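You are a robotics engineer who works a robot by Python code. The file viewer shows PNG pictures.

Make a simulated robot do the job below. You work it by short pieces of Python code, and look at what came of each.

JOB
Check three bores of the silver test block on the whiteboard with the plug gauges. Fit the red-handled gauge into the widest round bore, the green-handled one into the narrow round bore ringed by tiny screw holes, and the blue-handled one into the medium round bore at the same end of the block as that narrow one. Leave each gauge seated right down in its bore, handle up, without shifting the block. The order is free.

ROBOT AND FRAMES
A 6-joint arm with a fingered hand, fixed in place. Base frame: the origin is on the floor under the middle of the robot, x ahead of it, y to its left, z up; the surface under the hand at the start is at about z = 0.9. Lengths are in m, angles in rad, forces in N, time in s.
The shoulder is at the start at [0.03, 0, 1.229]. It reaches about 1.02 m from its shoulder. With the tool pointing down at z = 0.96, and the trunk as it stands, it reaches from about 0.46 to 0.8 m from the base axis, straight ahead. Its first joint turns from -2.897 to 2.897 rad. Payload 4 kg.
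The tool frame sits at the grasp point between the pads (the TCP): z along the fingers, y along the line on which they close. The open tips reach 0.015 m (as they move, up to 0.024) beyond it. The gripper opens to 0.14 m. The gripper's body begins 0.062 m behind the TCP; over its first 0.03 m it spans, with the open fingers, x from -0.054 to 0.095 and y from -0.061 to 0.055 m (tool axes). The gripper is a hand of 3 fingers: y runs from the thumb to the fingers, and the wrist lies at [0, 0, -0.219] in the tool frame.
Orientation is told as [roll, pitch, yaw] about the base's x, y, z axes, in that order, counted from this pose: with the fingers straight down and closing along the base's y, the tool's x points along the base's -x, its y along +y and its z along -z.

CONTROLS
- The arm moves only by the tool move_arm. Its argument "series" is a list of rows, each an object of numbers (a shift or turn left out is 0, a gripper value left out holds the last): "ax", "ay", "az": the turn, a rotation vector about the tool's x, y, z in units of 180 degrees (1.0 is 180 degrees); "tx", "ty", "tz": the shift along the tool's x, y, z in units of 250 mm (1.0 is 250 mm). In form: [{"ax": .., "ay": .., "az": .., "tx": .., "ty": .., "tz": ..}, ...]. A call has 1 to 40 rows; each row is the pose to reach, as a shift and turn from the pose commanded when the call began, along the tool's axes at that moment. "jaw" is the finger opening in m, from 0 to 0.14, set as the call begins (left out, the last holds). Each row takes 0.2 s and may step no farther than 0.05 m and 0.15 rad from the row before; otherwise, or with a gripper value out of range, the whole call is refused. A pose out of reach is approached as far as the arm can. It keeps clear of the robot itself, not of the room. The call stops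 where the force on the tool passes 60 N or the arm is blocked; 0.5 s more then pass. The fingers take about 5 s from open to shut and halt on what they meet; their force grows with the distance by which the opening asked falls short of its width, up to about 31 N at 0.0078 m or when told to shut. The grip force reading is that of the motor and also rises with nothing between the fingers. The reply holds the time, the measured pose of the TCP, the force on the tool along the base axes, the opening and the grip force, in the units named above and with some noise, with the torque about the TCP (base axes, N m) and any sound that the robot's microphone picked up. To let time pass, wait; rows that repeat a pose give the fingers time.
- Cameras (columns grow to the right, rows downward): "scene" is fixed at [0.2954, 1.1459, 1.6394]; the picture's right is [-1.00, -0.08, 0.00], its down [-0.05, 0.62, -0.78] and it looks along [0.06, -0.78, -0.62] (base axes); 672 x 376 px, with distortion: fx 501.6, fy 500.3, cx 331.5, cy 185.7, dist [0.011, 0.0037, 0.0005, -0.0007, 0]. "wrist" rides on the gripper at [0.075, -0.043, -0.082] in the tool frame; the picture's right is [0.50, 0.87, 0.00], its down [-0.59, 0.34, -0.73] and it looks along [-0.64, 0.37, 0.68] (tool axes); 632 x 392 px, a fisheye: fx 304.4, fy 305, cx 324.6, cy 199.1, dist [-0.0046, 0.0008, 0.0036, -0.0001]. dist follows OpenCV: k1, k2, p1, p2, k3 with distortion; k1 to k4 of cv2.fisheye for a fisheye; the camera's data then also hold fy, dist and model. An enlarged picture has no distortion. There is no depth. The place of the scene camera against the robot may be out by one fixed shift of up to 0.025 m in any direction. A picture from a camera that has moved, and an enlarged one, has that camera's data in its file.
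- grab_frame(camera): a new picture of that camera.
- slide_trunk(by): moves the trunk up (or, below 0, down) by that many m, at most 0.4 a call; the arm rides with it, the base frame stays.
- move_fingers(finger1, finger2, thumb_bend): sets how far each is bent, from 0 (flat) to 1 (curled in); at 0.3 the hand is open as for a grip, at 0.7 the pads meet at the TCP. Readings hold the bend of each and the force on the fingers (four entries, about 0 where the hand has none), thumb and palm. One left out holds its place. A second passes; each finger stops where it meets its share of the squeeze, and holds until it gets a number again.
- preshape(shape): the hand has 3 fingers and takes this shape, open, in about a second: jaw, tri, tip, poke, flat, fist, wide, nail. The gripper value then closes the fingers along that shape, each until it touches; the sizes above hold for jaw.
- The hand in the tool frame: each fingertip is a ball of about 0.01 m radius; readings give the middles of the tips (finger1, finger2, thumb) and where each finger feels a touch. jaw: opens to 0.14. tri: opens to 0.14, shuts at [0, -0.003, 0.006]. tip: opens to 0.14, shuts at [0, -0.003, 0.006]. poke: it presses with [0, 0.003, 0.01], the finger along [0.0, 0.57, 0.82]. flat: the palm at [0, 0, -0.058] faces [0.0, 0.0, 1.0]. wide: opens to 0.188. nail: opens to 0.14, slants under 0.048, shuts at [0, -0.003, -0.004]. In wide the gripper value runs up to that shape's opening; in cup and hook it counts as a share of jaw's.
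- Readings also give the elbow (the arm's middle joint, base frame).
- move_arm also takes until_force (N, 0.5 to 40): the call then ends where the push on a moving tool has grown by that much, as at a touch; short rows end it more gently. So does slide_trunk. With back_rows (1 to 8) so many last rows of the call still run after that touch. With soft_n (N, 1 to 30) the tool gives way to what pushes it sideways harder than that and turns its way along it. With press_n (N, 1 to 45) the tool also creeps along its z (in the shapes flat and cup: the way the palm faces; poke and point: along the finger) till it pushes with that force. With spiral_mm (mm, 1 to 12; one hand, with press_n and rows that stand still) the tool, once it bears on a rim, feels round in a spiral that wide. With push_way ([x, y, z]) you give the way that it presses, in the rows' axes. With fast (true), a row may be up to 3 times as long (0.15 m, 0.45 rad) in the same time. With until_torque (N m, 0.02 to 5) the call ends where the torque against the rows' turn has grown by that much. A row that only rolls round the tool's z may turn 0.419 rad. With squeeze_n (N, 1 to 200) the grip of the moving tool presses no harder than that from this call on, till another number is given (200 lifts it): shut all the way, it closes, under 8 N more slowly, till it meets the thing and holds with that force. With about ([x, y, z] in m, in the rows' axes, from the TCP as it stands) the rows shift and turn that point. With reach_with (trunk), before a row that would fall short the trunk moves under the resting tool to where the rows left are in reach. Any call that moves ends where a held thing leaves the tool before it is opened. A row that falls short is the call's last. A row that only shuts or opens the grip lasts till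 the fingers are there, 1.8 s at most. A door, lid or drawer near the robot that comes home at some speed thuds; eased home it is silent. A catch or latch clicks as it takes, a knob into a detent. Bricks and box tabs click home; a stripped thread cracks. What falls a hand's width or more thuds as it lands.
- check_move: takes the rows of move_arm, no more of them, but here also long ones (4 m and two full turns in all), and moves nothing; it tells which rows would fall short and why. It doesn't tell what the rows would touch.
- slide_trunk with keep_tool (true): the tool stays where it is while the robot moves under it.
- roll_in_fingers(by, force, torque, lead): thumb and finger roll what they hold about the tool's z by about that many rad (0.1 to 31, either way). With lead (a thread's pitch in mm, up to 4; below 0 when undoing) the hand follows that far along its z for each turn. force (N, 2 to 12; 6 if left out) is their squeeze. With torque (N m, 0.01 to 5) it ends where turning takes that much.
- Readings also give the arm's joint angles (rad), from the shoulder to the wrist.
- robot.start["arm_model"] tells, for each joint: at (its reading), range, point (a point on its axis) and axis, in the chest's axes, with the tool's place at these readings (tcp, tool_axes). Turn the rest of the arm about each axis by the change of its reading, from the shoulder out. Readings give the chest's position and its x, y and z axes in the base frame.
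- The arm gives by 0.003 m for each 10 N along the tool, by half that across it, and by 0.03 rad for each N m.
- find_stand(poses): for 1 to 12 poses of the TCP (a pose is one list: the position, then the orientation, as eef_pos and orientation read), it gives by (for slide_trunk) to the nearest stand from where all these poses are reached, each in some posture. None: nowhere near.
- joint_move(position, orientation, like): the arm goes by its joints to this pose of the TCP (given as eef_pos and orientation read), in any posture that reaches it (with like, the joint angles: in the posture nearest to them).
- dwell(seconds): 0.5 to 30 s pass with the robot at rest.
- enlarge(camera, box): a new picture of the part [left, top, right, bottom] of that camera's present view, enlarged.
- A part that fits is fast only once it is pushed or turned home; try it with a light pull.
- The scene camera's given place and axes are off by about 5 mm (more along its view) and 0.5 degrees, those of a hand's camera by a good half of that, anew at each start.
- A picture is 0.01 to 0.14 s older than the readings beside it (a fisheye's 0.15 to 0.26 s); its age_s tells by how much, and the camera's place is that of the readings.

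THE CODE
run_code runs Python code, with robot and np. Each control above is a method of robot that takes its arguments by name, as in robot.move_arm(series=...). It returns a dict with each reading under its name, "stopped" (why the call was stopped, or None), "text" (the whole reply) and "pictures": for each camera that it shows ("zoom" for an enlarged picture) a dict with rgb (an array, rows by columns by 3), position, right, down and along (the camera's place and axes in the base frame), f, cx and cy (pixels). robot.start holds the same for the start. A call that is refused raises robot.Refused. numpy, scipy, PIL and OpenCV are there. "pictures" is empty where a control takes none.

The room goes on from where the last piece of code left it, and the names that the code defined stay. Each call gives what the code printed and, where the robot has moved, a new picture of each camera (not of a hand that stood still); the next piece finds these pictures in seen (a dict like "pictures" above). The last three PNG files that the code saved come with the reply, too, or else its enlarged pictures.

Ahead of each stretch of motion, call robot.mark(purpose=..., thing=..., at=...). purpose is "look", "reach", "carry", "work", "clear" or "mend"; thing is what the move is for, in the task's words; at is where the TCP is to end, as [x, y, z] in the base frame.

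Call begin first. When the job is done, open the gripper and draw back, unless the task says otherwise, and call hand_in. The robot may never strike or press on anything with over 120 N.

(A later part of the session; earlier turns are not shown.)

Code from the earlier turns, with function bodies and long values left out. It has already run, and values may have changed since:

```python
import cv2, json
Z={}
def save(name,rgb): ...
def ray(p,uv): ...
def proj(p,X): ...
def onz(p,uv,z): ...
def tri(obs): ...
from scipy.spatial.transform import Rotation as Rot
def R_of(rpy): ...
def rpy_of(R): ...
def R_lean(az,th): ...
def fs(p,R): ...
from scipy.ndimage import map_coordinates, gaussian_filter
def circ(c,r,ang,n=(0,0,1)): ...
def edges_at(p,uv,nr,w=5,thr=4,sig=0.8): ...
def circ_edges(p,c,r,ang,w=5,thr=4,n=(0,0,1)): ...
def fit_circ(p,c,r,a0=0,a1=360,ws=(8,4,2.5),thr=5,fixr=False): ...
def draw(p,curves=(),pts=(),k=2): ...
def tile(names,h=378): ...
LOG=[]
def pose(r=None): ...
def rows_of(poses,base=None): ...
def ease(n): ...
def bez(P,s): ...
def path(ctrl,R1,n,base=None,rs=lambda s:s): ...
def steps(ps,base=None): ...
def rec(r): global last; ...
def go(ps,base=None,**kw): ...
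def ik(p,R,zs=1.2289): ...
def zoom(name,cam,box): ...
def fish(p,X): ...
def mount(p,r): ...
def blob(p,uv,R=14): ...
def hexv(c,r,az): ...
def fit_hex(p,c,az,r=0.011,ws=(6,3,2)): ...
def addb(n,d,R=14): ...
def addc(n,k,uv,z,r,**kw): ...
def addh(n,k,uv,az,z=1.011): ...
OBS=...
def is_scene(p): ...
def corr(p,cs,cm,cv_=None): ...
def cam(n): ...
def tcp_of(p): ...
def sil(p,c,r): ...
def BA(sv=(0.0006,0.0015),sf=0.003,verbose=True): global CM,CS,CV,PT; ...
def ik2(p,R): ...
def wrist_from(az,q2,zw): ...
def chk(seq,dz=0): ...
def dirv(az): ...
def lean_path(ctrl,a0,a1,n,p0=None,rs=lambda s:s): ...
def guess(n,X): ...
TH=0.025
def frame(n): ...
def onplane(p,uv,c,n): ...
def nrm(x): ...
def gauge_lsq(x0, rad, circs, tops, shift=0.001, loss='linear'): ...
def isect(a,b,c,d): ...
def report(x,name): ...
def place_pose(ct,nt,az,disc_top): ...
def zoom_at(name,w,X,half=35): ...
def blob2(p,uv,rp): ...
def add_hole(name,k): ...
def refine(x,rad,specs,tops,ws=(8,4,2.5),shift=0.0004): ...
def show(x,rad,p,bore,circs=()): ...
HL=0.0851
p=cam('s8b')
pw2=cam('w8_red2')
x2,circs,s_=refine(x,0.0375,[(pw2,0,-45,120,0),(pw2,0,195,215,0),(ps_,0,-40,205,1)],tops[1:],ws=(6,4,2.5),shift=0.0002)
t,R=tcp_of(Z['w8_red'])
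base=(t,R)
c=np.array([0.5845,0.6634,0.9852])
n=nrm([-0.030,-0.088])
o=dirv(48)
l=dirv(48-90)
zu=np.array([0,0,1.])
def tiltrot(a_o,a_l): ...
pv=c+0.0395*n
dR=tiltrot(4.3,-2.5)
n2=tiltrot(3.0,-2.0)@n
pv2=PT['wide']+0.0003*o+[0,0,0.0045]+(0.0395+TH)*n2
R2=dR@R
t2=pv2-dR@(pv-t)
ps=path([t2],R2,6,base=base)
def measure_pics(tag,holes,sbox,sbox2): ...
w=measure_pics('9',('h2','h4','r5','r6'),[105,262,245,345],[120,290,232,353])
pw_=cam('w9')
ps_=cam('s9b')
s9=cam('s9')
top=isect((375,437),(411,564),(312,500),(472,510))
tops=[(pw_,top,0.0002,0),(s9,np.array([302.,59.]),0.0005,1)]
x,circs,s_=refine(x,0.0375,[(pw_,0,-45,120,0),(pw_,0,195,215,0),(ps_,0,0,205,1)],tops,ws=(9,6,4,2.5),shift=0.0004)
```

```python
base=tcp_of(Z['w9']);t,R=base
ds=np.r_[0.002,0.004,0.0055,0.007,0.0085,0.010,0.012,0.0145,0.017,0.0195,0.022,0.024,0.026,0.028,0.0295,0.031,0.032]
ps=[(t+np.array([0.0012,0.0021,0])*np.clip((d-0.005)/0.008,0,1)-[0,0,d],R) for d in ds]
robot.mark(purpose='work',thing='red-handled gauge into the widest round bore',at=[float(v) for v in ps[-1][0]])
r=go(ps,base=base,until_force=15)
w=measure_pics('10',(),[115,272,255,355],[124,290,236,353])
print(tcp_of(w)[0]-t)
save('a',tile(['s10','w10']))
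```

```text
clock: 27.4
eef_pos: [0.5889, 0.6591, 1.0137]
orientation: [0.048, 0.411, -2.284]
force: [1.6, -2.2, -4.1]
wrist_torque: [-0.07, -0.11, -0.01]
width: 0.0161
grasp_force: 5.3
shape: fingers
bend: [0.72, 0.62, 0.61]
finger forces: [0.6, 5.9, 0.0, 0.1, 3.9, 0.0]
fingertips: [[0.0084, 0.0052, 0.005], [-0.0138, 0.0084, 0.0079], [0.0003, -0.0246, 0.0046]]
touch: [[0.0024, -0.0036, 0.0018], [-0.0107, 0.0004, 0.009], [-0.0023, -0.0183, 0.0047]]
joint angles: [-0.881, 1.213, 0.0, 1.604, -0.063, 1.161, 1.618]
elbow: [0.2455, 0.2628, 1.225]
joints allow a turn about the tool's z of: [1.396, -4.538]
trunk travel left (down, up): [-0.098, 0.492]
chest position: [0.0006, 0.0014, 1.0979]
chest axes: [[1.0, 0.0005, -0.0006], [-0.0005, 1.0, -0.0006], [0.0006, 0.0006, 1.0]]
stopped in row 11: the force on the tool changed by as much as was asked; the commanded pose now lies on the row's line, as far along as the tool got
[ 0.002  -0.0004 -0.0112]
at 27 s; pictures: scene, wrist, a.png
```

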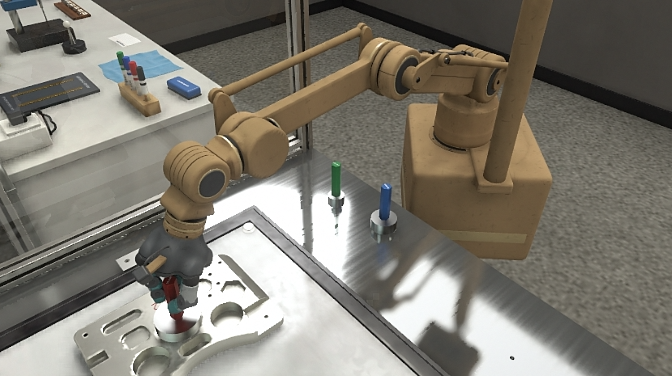

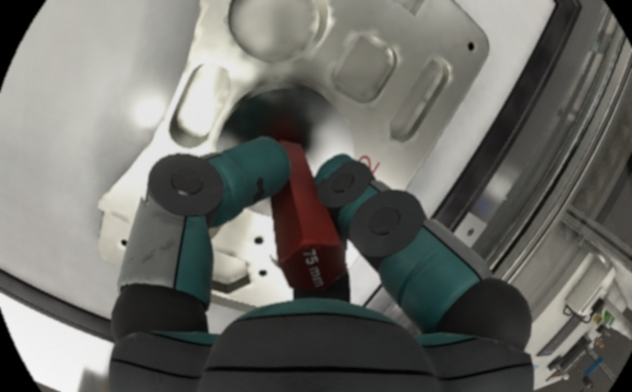

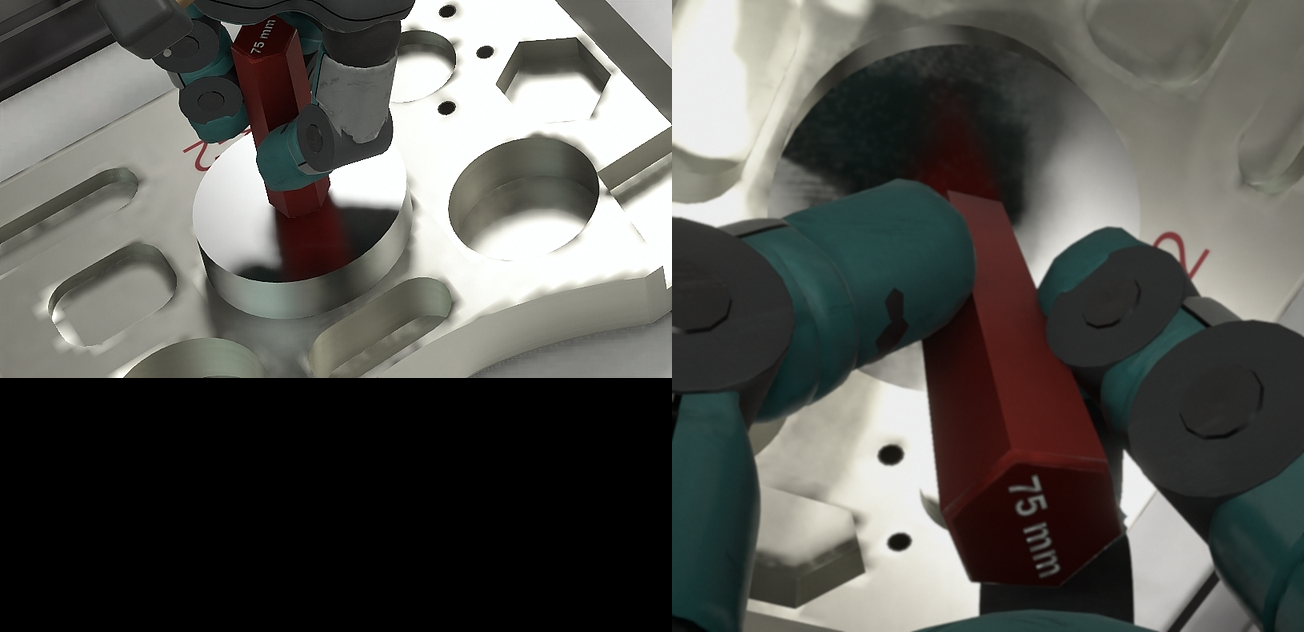

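```python
ps_=cam('s10b');s10=cam('s10')
for k in ('r5','r6'):
    uv,_=blob2(s10,proj(s10,PT[k]),7);print(k,onz(s10,uv,PT[k][2])-PT[k])
for k in ('h2','h4','r5','r6'): zoom_at('w10'+k,w,PT[k])
for k in ('h4','r5','r6'): add_hole('w10'+k,k)
BA(verbose=False)
pw_=cam('w10')
top=isect((342,458),(388,586),(278,519),(452,531))
tops=[(pw_,top,0.0002,0),(s10,np.array([264.,35.5]),0.0005,1)]
x=np.r_[PT['wide']+[0,0,0.02],0,0,0,0,0]
x,circs,s_=refine(x,0.0375,[(pw_,0,-45,120,0),(pw_,0,195,215,0),(ps_,0,-20,205,1)],tops,ws=(9,6,4,2.5),shift=0.0004)
ct,nt=report(x,'w10');print('bottom-bore',x[:3]-TH*nrm(x[3:5])-PT['wide'],np.median(abs(s_.fun)),s_.fun[-9:])
for nm,fl in (('scene',1),('wrist',0)):
    y=gauge_lsq(x,0.0375,[c for c in circs if c[4]==fl],[q for q in tops if q[3]==fl],1e-5,'cauchy').x;print(nm,y[:5],y[:3]-TH*nrm(y[3:5])-PT['wide'])
save('a',show(x,0.0375,ps_,'wide',circs));save('b',show(x,0.0375,s10,'wide'))
```

```text
r5 [ 0.     -0.0001  0.    ]
r6 [0. 0. 0.]
w10h4 h4 [234.3446 377.4555] 1.26 [-0.0023  0.0016  0.    ]
w10r5 r5 [313.4989 286.9051] 1.34 [-0.0003  0.0025  0.    ]
w10r6 r6 [315.913  274.3279] 1.31 [-0.0002  0.0029  0.    ]
cost 31.847054631021894 
CS [ 0.0091  0.0083 -0.0128  0.0062 -0.0004  0.0036 -0.0011] [0.0018 0.0012 0.0029 0.0009 0.0017 0.0011 0.0026] 
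CM [ 0.0003 -0.0012 -0.0033 -0.0023  0.0035 -0.0025 -0.001 ] [0.0005 0.0005 0.0011 0.0012 0.0012 0.0015 0.0015]
0 [-0.0001  0.0005 -0.0007  0.0005  0.0013  0.0007]
1 [-0.0006  0.      0.0001 -0.0046  0.0014  0.0047]
2 [-0.0005 -0.      0.0012  0.      0.     -0.0009]
3 [ 0.0007 -0.0006 -0.0001 -0.0006 -0.0006 -0.0001]
9 [-0.0001  0.0012 -0.0007  0.0013  0.0001 -0.0008]
10 [ 0.0002 -0.0002 -0.0003  0.0006 -0.0005 -0.0002]
11 [ 0.0004 -0.0006  0.0014 -0.001  -0.0007 -0.    ]
[ 0.5818  0.6617  0.9673 -0.042  -0.0089 -0.001  -0.0001 -0.0009] tilt 2.46 axis in tool [ 0.3674  0.0179 -0.9299] lean 21.58 disc top in tool [-0.0213 -0.0093  0.0401]
bottom-bore [ 0.001  -0.0002 -0.0022] 0.18373429250874776 [  0.0715 -10.539   -0.0904  -0.5106  -0.6377  -0.0271  -2.397   -0.1965  -2.1481]
scene [ 0.581   0.6612  0.9659 -0.0431 -0.0083] [ 0.0004 -0.0007 -0.0036]
wrist [ 0.5817  0.6618  0.9678 -0.0405 -0.0298] [ 0.0009  0.0005 -0.0016]
at 27 s; pictures: a.png, b.png
```

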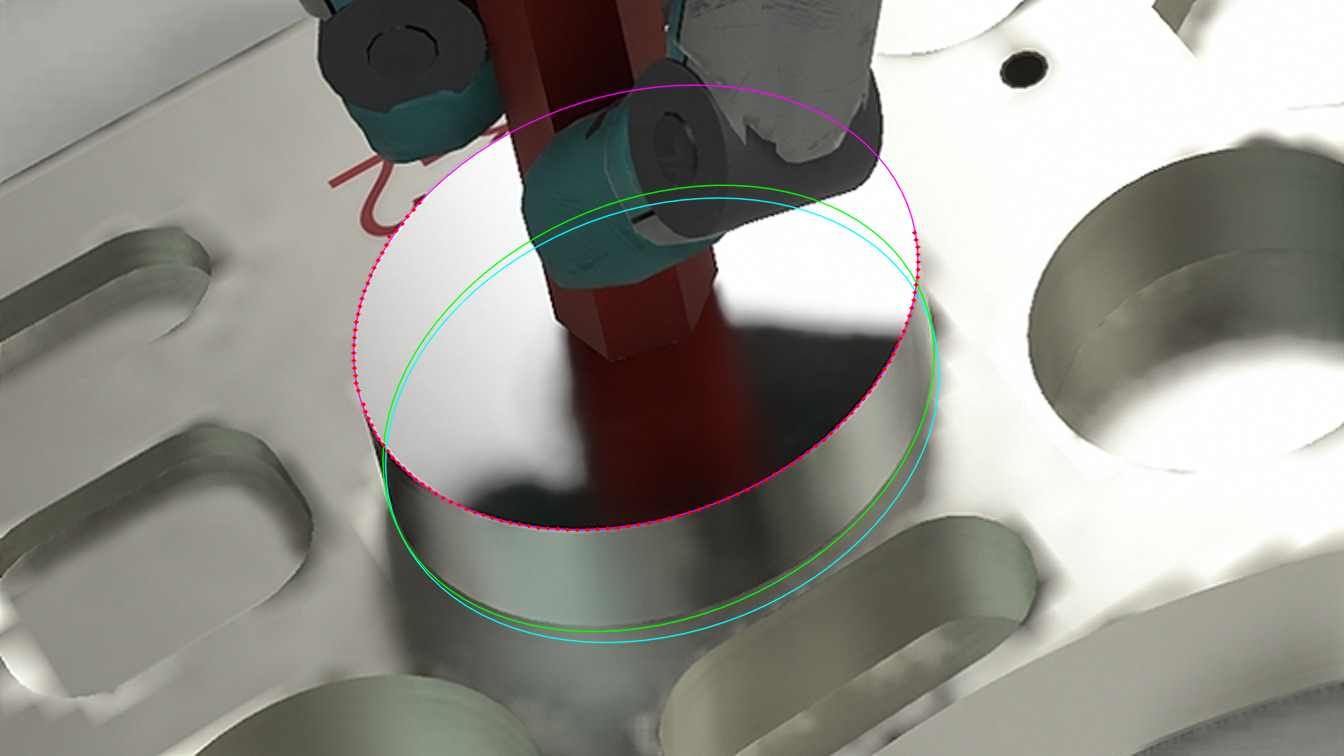

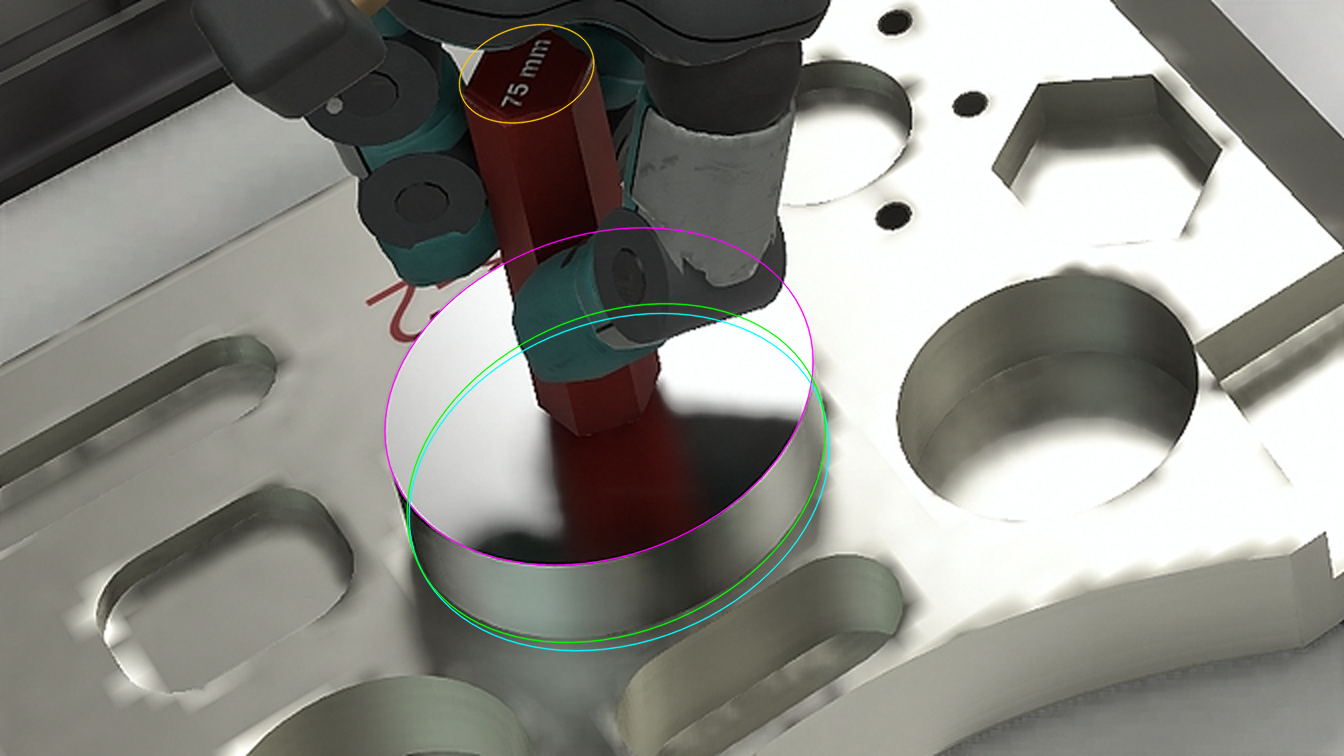

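```python
OBS[:]=[o for o in OBS if not o[0].startswith('w10')]
import io,contextlib
with contextlib.redirect_stdout(io.StringIO()): BA(verbose=False)
def scene_fit(tag,bore,rad,x0,topuv=None,a0=-20,a1=205,ws=(9,6,4,2.5)):
    pb=cam('s'+tag+'b');pa=cam('s'+tag)
    tops=[] if topuv is None else [(pa,np.array(topuv,float),0.0004,1)]
    x,circs,s_=refine(np.r_[x0[:5],0,0,0],rad,[(pb,0,a0,a1,1)],tops,ws=ws,shift=1e-5)
    print('slopes',x[3:5],'tilt',np.degrees(np.hypot(*x[3:5])).round(2),'bottom-bore',x[:3]-TH*nrm(x[3:5])-PT[bore],np.median(abs(s_.fun)).round(2))
    return x,circs
x,_=scene_fit('10','wide',0.0375,np.r_[x[:3]+x[5:8],x[3:5]],(264,35.5))
base=pose();t,R=base
ps=path([t+[0.0036,0.0,-0.003]],R,4,base=base)
robot.mark(purpose='work',thing='red-handled gauge into the widest round bore',at=[0.592,0.659,0.993])
r=go(ps,base=base)
w=measure_pics('11',(),[115,272,255,355],[124,290,236,353])
save('a',tile(['s11','w11']))
```

```text
slopes [-0.0432 -0.0085] tilt 2.52 bottom-bore [ 0.0003 -0.0002 -0.0042] 0.15
clock: 28.4
eef_pos: [0.5922, 0.6615, 1.0114]
orientation: [0.046, 0.411, -2.286]
force: [-0.1, -1.3, -1.1]
wrist_torque: [-0.01, 0.03, -0.05]
width: 0.0165
grasp_force: 7.5
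shape: fingers
bend: [0.71, 0.62, 0.61]
finger forces: [0.6, 7.4, 0.0, 0.0, 6.5, 0.1]
fingertips: [[0.0084, 0.0052, 0.005], [-0.0132, 0.0068, 0.0069], [-0.0001, -0.0261, 0.0058]]
touch: [[0.0022, -0.002, 0.0018], [-0.0101, -0.0003, 0.0081], [-0.0022, -0.0183, 0.0053]]
joint angles: [-0.88, 1.237, 0.0, 1.587, -0.061, 1.161, 1.616]
elbow: [0.2495, 0.2654, 1.219]
joints allow a turn about the tool's z of: [1.396, -4.538]
trunk travel left (down, up): [-0.098, 0.492]
chest position: [0.0004, 0.0005, 1.0985]
chest axes: [[1.0, 0.0001, -0.0003], [-0.0001, 1.0, -0.0003], [0.0003, 0.0003, 1.0]]
at 28 s; pictures: scene, wrist, a.png
```

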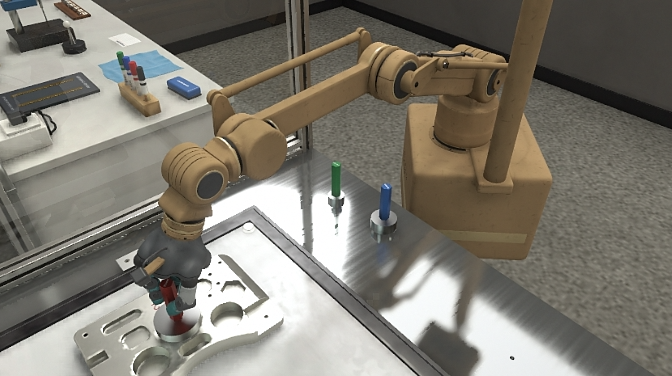

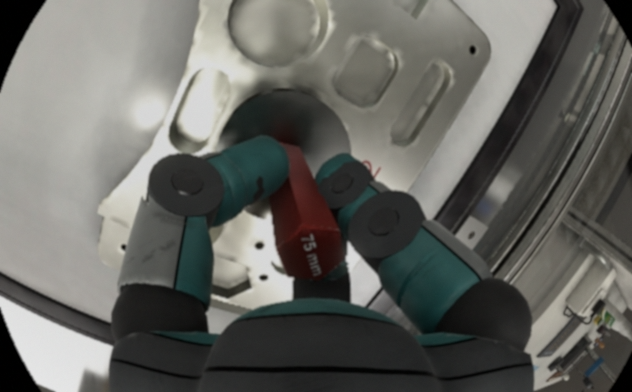

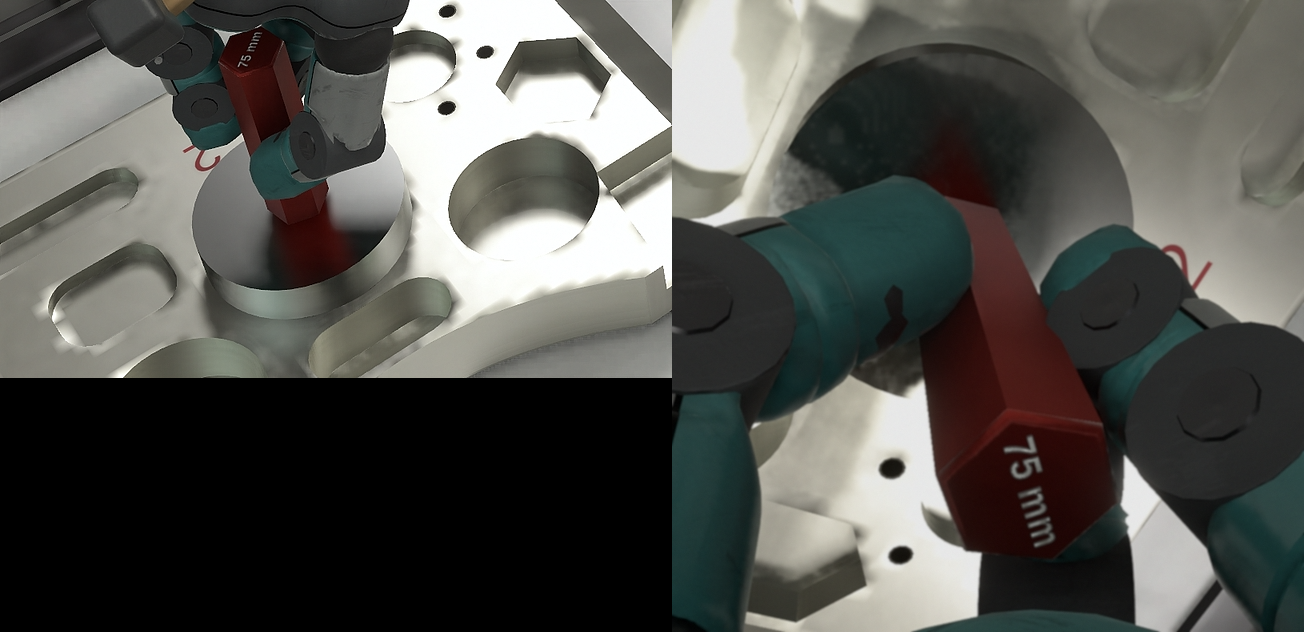

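```python
x,circs=scene_fit('11','wide',0.0375,np.r_[PT['wide']+[0,0.001,0.018],0.0,0.04],(249.5,48.5))
save('a',show(x,0.0375,cam('s11'),'wide'))
print(tcp_of(Z['w10'])[0],tcp_of(Z['w11'])[0],tcp_of(Z['w9'])[0])
```

```text
slopes [-0.0085  0.033 ] tilt 1.95 bottom-bore [ 0.     -0.0003 -0.006 ] 0.14
[0.5896 0.6594 1.0129] [0.593  0.6604 1.0116] [0.5876 0.6597 1.0241]
at 28 s; pictures: a.png
```

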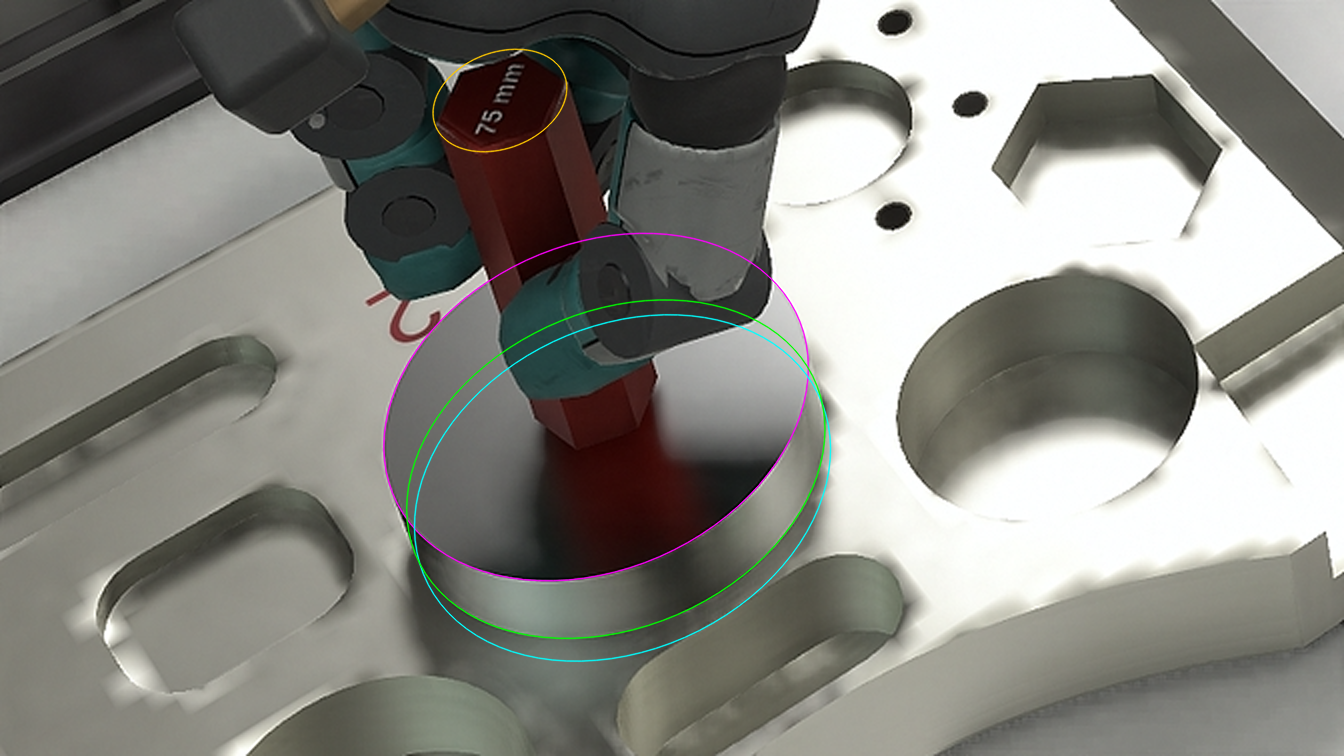

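```python
base=pose();t,R=base
lat=np.array([0.0005,-0.0024,0])
ps=[(t+lat*a-[0,0,d],R) for a,d in [(0.4,0.0002),(0.8,0.0008),(1,0.002),(1,0.004),(1,0.006),(1,0.008),(1,0.010),(1,0.012),(1,0.014),(1,0.016),(1,0.018),(1,0.0195)]]
r=go(ps,base=base,until_force=7)
w=measure_pics('12',(),[115,272,255,355],[124,290,236,353])
save('a',tile(['s12','w12']));print(tcp_of(w)[0])
```

```text
clock: 30.2
eef_pos: [0.5936, 0.6586, 1.008]
orientation: [0.048, 0.411, -2.287]
force: [-0.5, 0.7, -4.6]
wrist_torque: [-0.05, -0.07, -0.01]
width: 0.0173
grasp_force: 4.6
shape: fingers
bend: [0.72, 0.68, 0.61]
finger forces: [0.0, 4.3, 0.0, 0.0, 5.4, 0.0]
fingertips: [[0.0084, 0.0048, 0.0048], [-0.0118, 0.007, 0.0074], [0.0001, -0.0272, 0.0066]]
touch: [-, [-0.0093, -0.0011, 0.0079], [-0.0018, -0.0187, 0.0052]]
joint angles: [-0.876, 1.229, 0.0, 1.604, -0.059, 1.161, 1.613]
elbow: [0.2499, 0.2646, 1.2185]
joints allow a turn about the tool's z of: [1.396, -4.538]
trunk travel left (down, up): [-0.098, 0.492]
chest position: [0.0005, 0.001, 1.0984]
chest axes: [[1.0, 0.0002, -0.0004], [-0.0002, 1.0, -0.0008], [0.0004, 0.0008, 1.0]]
stopped in row 6: the force on the tool changed by as much as was asked; the commanded pose now lies on the row's line, as far along as the tool got
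[0.5941 0.6589 1.009 ]
at 30 s; pictures: scene, wrist, a.png
```

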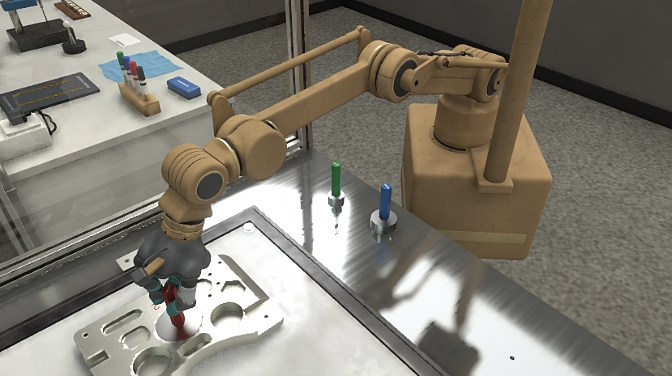

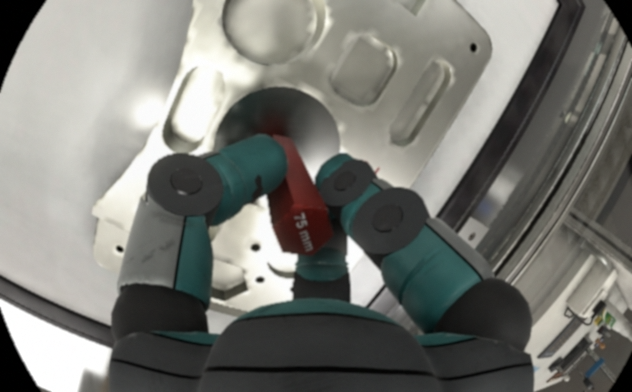

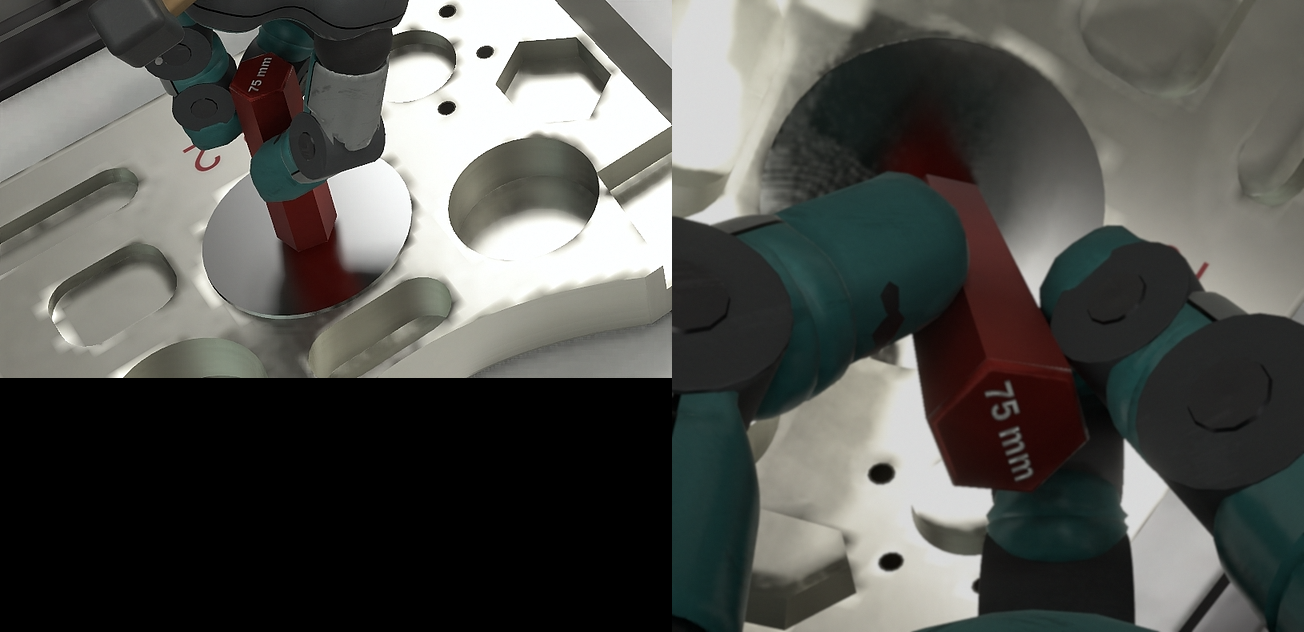

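```python
x,circs=scene_fit('12','wide',0.0375,np.r_[PT['wide']+[0,0,0.002],0,0],(261,74),a0=-40,a1=150,ws=(3,2,1.5))
p=cam('s12');print('handle top',onplane(p,(261,74),PT['wide'],dirv(121))[0]-PT['wide'],'full length',HL+TH)
for n_,k,rr in (('s_wide','wide',0.0375),('s_med','med',0.028),('s_narrow','narrow',0.0185)):
    p=cam(n_);g=gaussian_filter(p['rgb'].astype(float).mean(2),0.8);gm=np.hypot(*np.gradient(g));best=[]
    for d in np.arange(0.004,0.03,0.0002):
        uv=proj(p,circ(PT[k]-[0,0,d],rr,np.radians(np.arange(-110,-10,2.))))
        best.append((float(map_coordinates(gm,[uv[:,1],uv[:,0]],order=1).mean().round(1)),round(float(d),4)))
    b=np.array(best);print(k,[tuple(b[i]) for i in range(1,len(b)-1) if b[i,0]>b[i-1,0] and b[i,0]>=b[i+1,0] and b[i,0]>4])
save('a',cv2.resize(Z['s12b']['rgb'],None,fx=2,fy=2,interpolation=cv2.INTER_CUBIC))
zoom('s12_blue','scene',[328,178,440,241]);zoom('s12_green','scene',[280,155,392,218]);save('b',tile(['s12_blue','s12_green']))
```

```text
slopes [ 0.0004 -0.0015] tilt 0.09 bottom-bore [ 0.0001 -0.0001 -0.0231] 0.14
handle top [-0.0002 -0.0001  0.0873] full length 0.1101
wide [(np.float64(10.6), np.float64(0.0228))]
med [(np.float64(8.3), np.float64(0.0228))]
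narrow [(np.float64(7.1), np.float64(0.008)), (np.float64(14.2), np.float64(0.0152))]
at 30 s; pictures: a.png, b.png
```

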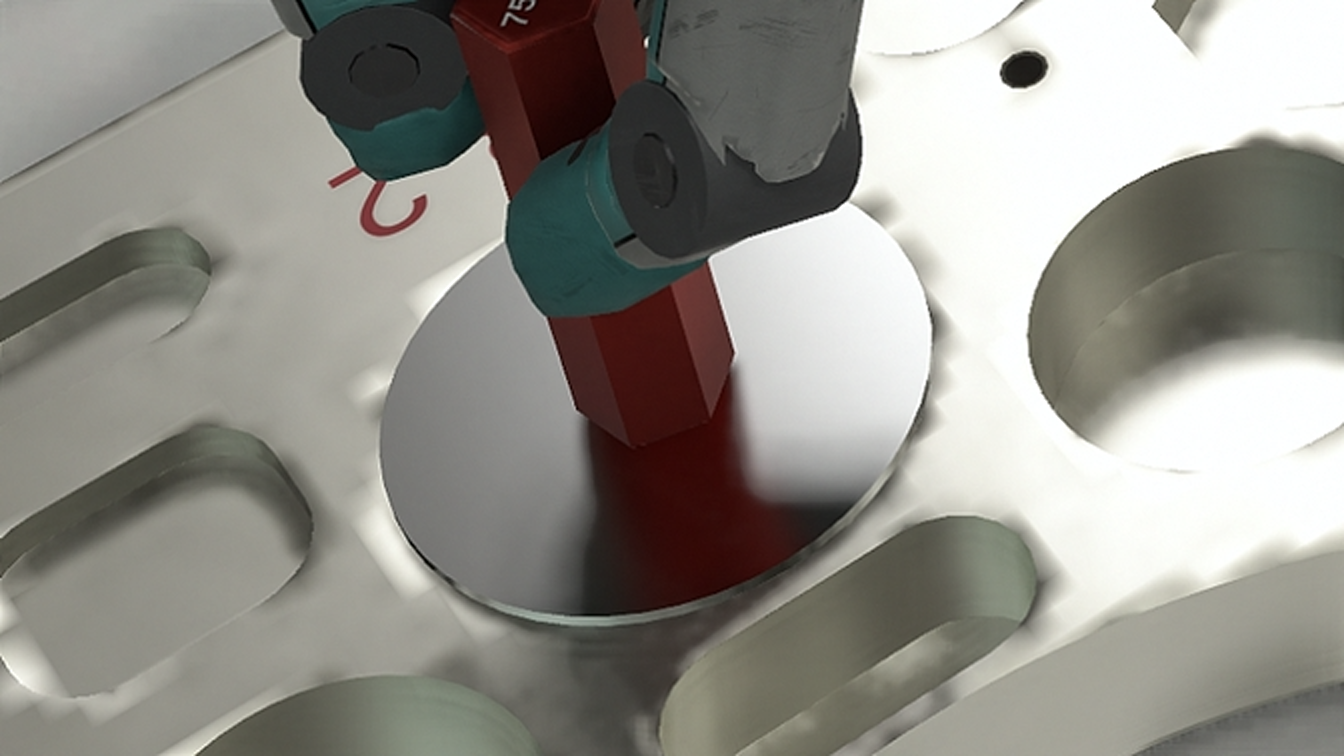

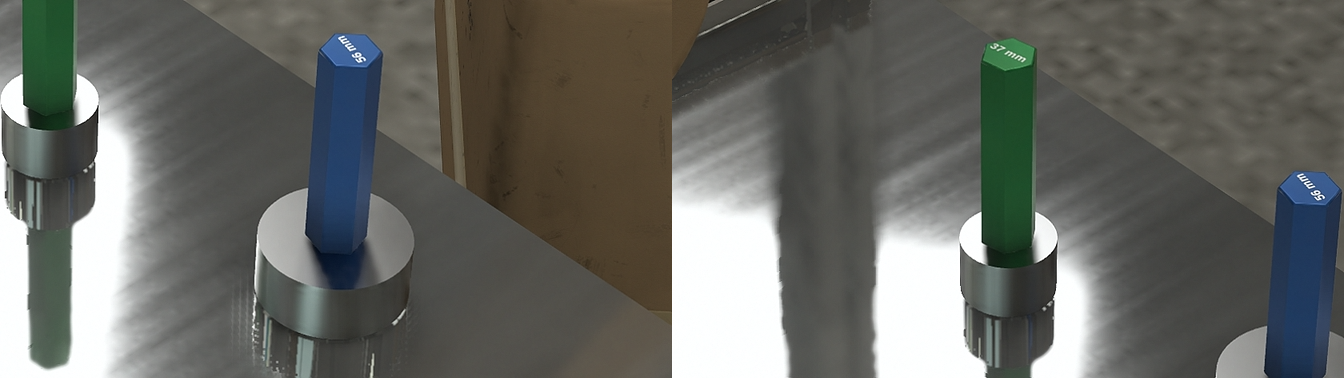

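```python
Rg=R_lean(26.3,14);offc=np.array([0,0,0.006])
pg=np.r_[PT['green_d'][:2],0.986]-Rg@offc;pp=pg+[0,0,0.052]
t,R=pose();base=((t+tcp_of(Z['w12'])[0])/2,R)
ps=path([base[0]+[-0.022,-0.022,0.10],pp+[0.01,0.02,0.07],pp],Rg,19,base=base,rs=lambda s:(s-0.15)/0.8)
print(steps(ps,base),robot.check_move(series=rows_of(ps+[(pg,Rg),(pg+[0,0,0.07],Rg)],base))['text'])
print(np.array([p_ for p_,_ in ps[:6]])-base[0])
robot.mark(purpose='clear',thing='red-handled gauge',at=[float(v) for v in ps[4][0]])
r=rec(robot.move_fingers(finger1=0.55,finger2=0.55,thumb_bend=0.545))
```

```text
(np.float64(0.048158172379585626), 0.03914569567968275) every row is in reach
fingertips at the last pose, as now bent (base frame): [[0.357, 0.279, 1.057], [0.341, 0.268, 1.05], [0.336, 0.303, 1.054]]
[[-0.0014 -0.0015  0.0054]
 [-0.0043 -0.0051  0.0134]
 [-0.0095 -0.012   0.0234]
 [-0.0179 -0.0237  0.0346]
 [-0.0301 -0.0412  0.0463]
 [-0.0465 -0.0653  0.0574]]
clock: 32.1
eef_pos: [0.594, 0.6584, 1.0065]
orientation: [0.045, 0.413, -2.285]
force: [-0.7, 0.4, 0.2]
mean force: [0.03, 0.32, -0.71]
wrist_torque: [-0.01, 0.02, 0.01]
width: 0.0545
grasp_force: 0.1
shape: fingers
bend: [0.47, 0.52, 0.54]
finger forces: [0.0, 0.0, 0.0, 0.0, 0.0, 0.0]
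fingertips: [[0.036, 0.0205, 0.0139], [-0.0343, 0.02, 0.0081], [0.0004, -0.0379, 0.0055]]
joint angles: [-0.876, 1.237, 0.0, 1.602, -0.058, 1.161, 1.613]
elbow: [0.2476, 0.2667, 1.2177]
trunk travel left (down, up): [-0.098, 0.492]
chest position: [0.0004, 0.0006, 1.0985]
chest axes: [[1.0, 0.0, -0.0003], [0.0, 1.0, -0.0004], [0.0003, 0.0004, 1.0]]
at 32 s; pictures: scene, wrist
```

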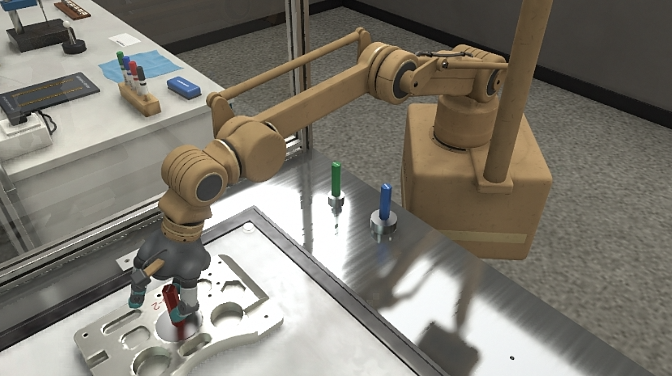

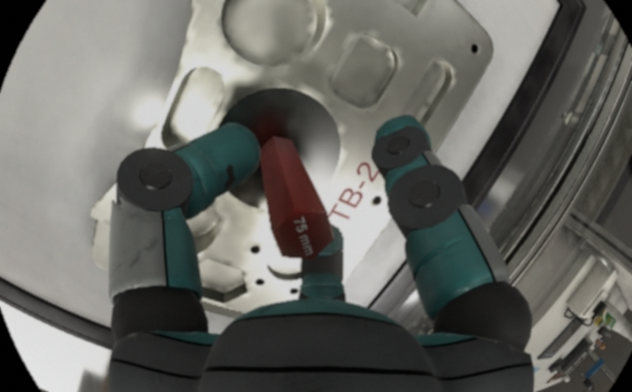

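```python
w=robot.grab_frame(camera='wrist')['pictures']['wrist']
for k in ('h2','h3','h4','r5','r6'): zoom_at('w13'+k,w,PT[k])
tq,Rq=tcp_of(w);base=((tq+pose()[0]+pose(LOG[-2])[0])/3,Rq)
ps=path([base[0]+[-0.018,-0.018,0.105],pp+[0.01,0.02,0.07],pp],Rg,20,base=base,rs=lambda s:(s-0.15)/0.8)
robot.mark(purpose='reach',thing='green-handled gauge',at=[float(v) for v in pg])
r=go(ps,base=base,jaw=0.05)
w=robot.grab_frame(camera='wrist')['pictures']['wrist'];print(tcp_of(w)[0],pp)
zoom('w14','wrist',[220,70,400,250]);zoom('s14','scene',[270,140,402,214]);zoom_at('w14_blue',w,PT['blue_d'],50)
save('a',tile(['s14','w14']));save('b',Z['w14_blue']['rgb'])
for k in ('h2','h3','h4','r5','r6'): add_hole('w13'+k,k)
```

```text
clock: 36.5
eef_pos: [0.3444, 0.2799, 1.0436]
orientation: [0.0, 0.248, -2.685]
force: [-0.2, 0.4, 0.3]
wrist_torque: [-0.03, 0.01, -0.01]
width: 0.0498
grasp_force: 0.0
shape: jaw
bend: [0.56, 0.56, 0.56]
finger forces: [0.1, 0.0, 0.1, 0.1, 0.0, 0.0]
fingertips: [[0.0306, 0.0181, 0.0047], [-0.0318, 0.0185, 0.0046], [-0.0009, -0.036, 0.0059]]
joint angles: [-0.764, 0.012, 0.0, 2.232, -0.077, 1.335, 1.888]
elbow: [0.0321, -0.0019, 1.4622]
joints allow a turn about the tool's z of: [1.047, -4.887]
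trunk travel left (down, up): [-0.098, 0.492]
chest position: [0.0003, 0.0004, 1.0985]
chest axes: [[1.0, 0.0, -0.0001], [0.0, 1.0, -0.0001], [0.0001, 0.0001, 1.0]]
[0.3448 0.2791 1.0458] [0.3447 0.2791 1.0438]
w13h2 h2 [315.305 315.78 ] 228.72 [-0.008  -0.0005  0.    ]
w13h3 h3 [292.7182 322.3873] 1.42 [0.0003 0.0001 0.    ]
w13h4 h4 [248.2343 397.7835] 1.24 [-0.0004 -0.0003  0.    ]
w13r5 r5 [343.0273 301.4778] 1.32 [0.001  0.0001 0.    ]
w13r6 r6 [342.8682 289.4215] 1.3 [0.0011 0.0002 0.    ]
at 36 s; pictures: scene, wrist, a.png, b.png
```

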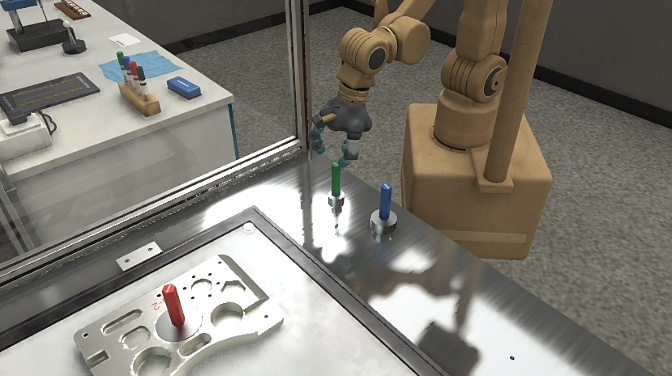

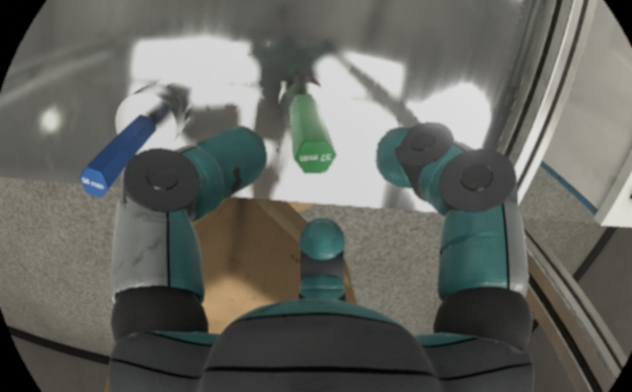

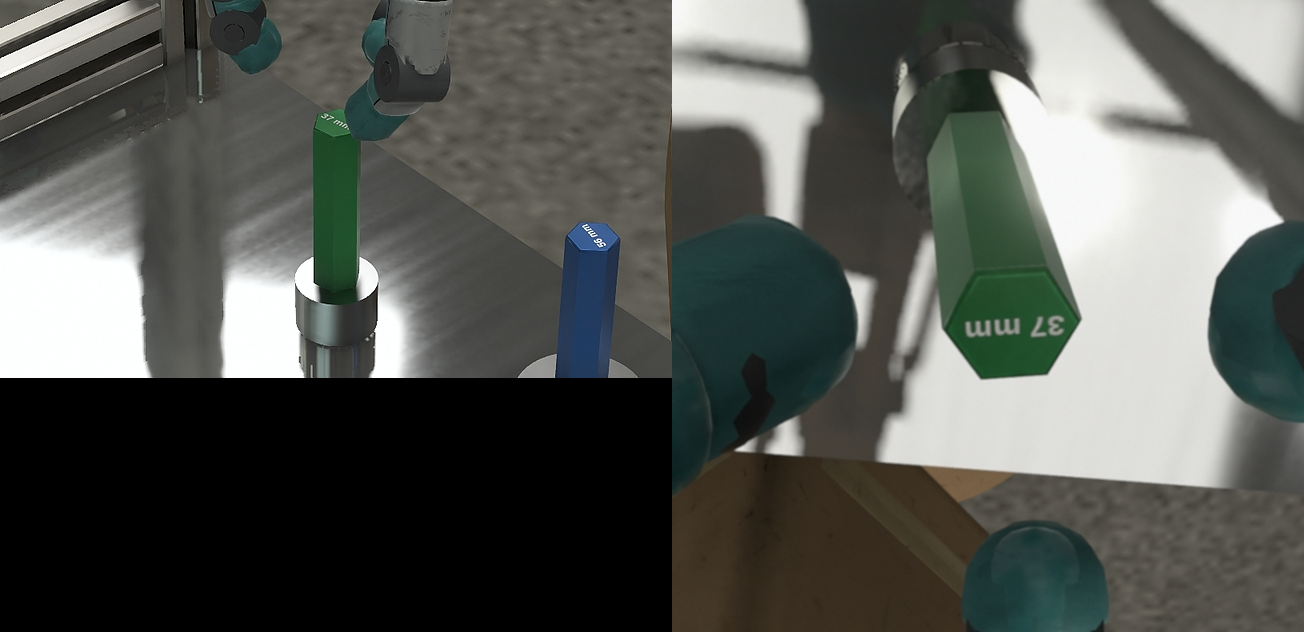

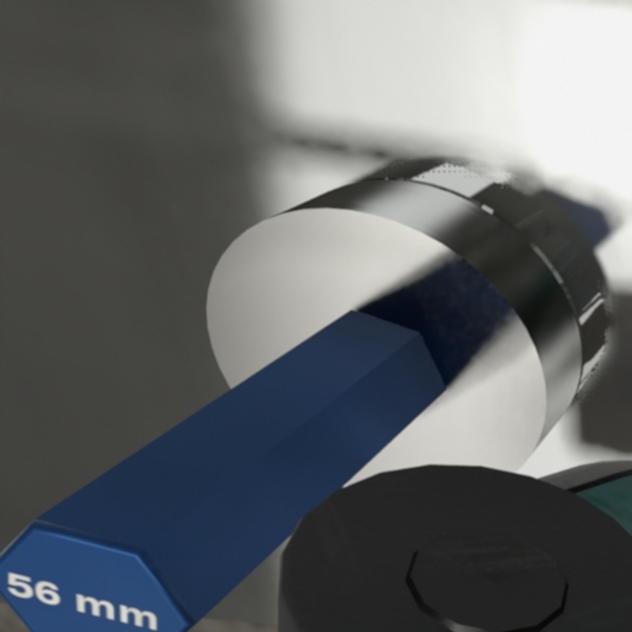

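```python
OBS[:]=[o for o in OBS if o[0]!='w13h2']
p=corr(Z['w14'],CS,CM);ch,rh,azh=fit_hex(p,onz(p,(340,323),PT['green_t'][2]),26.3,ws=(8,4,3));print(ch,PT['green_t'],rh,azh)
OBS.append(('w14','green_t',proj(p,ch),1.0))
addc('w14_blue','blue_d',guess('w14_blue',PT['blue_d']),0.926,0.0278,ws=(16,8,3))
BA()
```

```text
[0.3457 0.28   1.012 ] [0.346  0.2798 1.012 ] 0.010746678343876876 26.222051507024666
w14_blue blue_d [0.2375 0.3487 0.926 ] 0.05568 0.022 108
cost 29.973369895276214 
CS [ 0.008   0.0078 -0.0137  0.0061  0.0009  0.0046 -0.0005] [0.0016 0.0012 0.0026 0.0009 0.0015 0.001  0.0026] 
CM [ 0.0005 -0.0012 -0.0039 -0.0025  0.0026 -0.0011 -0.0011] [0.0004 0.0005 0.0009 0.0012 0.0011 0.0013 0.0015]
0 [-0.0001  0.0004 -0.0007  0.0003  0.0013  0.0008]
1 [-0.0005  0.      0.     -0.0048  0.001   0.0047]
2 [-0.0005 -0.0001  0.0012  0.     -0.0003 -0.0008]
3 [ 0.0009 -0.0005 -0.0001 -0.0005 -0.0007 -0.0001]
9 [ 0.0002  0.0006 -0.0007  0.0009 -0.0002 -0.0006]
10 [ 0.0005 -0.0008 -0.0004  0.     -0.0007  0.    ]
14 [-0.0004  0.0004  0.0008  0.0002  0.0002 -0.0009]
15 [ 0.0001 -0.0001  0.0003  0.      0.0001 -0.0001]
blue_d [0.238  0.3503 0.9269] [0.0004 0.0004 0.0009]
blue_t [0.238  0.3503 1.012 ] [0.0004 0.0004 0.0009]
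corner [0.5256 0.3212 0.9205] [0.0007 0.0006 0.0011]
green_d [0.3458 0.2797 0.9269] [0.0004 0.0004 0.0009]
green_t [0.3458 0.2797 1.0119] [0.0004 0.0004 0.0009]
med [0.5065 0.6405 0.9449] [0.0005 0.0005 0.0009]
narrow [0.5674 0.5811 0.9449] [0.0005 0.0005 0.001 ]
red2_d [0.1619 0.6086 0.9269] [0.0005 0.0005 0.0009]
red_d [0.1884 0.5599 0.9269] [0.0005 0.0005 0.0009]
red_t [0.1884 0.5598 1.0119] [0.0005 0.0005 0.0009]
spot [0.0264 0.6584 0.9019] [0.0007 0.0007 0.001 ]
wide [0.5821 0.6615 0.9449] [0.0006 0.0006 0.001 ]
[] [ 0.221  -0.9451]
at 36 s; pictures: none, as the robot has not moved
```

```python
base=(np.array([0.3447,0.2792,1.0447]),Rg)
pg=np.array([0.3458,0.2798,0.986])-Rg@offc
r=go(path([pg],Rg,6,base=base),base=base,jaw=0.036)
r=rec(robot.move_arm(series=[{}],jaw=0.0,squeeze_n=22))
zoom('w15','wrist',[220,70,420,320]);zoom('s15','scene',[270,140,402,214])
save('a',tile(['s15','w15']))
```

```text
clock: 38.0
eef_pos: [0.3448, 0.2793, 0.991]
orientation: [0.002, 0.248, -2.683]
force: [-0.1, -0.8, -0.3]
wrist_torque: [-0.04, -0.01, -0.01]
width: 0.0359
grasp_force: 0.0
shape: jaw
bend: [0.6, 0.6, 0.59]
finger forces: [0.1, 0.0, 0.0, 0.0, 0.0, 0.1]
fingertips: [[0.0247, 0.0144, 0.0059], [-0.0237, 0.0139, 0.0061], [0.0003, -0.0284, 0.0046]]
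joint angles: [-0.764, 0.145, 0.0, 2.44, -0.077, 1.335, 1.888]
elbow: [0.0667, 0.0334, 1.4609]
joints allow a turn about the tool's z of: [1.047, -4.887]
trunk travel left (down, up): [-0.098, 0.492]
chest position: [0.0003, 0.0004, 1.0985]
chest axes: [[1.0, 0.0, -0.0002], [0.0, 1.0, -0.0002], [0.0002, 0.0002, 1.0]]
clock: 40.4
eef_pos: [0.3448, 0.2796, 0.9914]
orientation: [0.001, 0.245, -2.686]
force: [-0.6, 0.4, 3.2]
mean force: [-0.58, -0.2, 0.46]
wrist_torque: [0.01, 0.1, 0.01]
width: 0.0162
grasp_force: 15.4
shape: jaw
bend: [0.61, 0.61, 0.65]
finger forces: [25.4, 14.1, 0.0, 0.0, 17.9, 0.1]
fingertips: [[0.0143, 0.0085, 0.0079], [-0.015, 0.0075, 0.0096], [-0.0001, -0.0178, 0.0047]]
touch: [[0.0082, 0.0037, 0.007], [-0.0081, 0.0056, 0.0098], [-0.0003, -0.0113, 0.0044]]
joint angles: [-0.764, 0.145, 0.0, 2.436, -0.075, 1.339, 1.888]
elbow: [0.0667, 0.0334, 1.4609]
joints allow a turn about the tool's z of: [1.047, -4.887]
trunk travel left (down, up): [-0.098, 0.492]
chest position: [0.0002, 0.0003, 1.0985]
chest axes: [[1.0, 0.0, 0.0], [0.0, 1.0, -0.0001], [0.0, 0.0001, 1.0]]
at 40 s; pictures: scene, wrist, a.png
```

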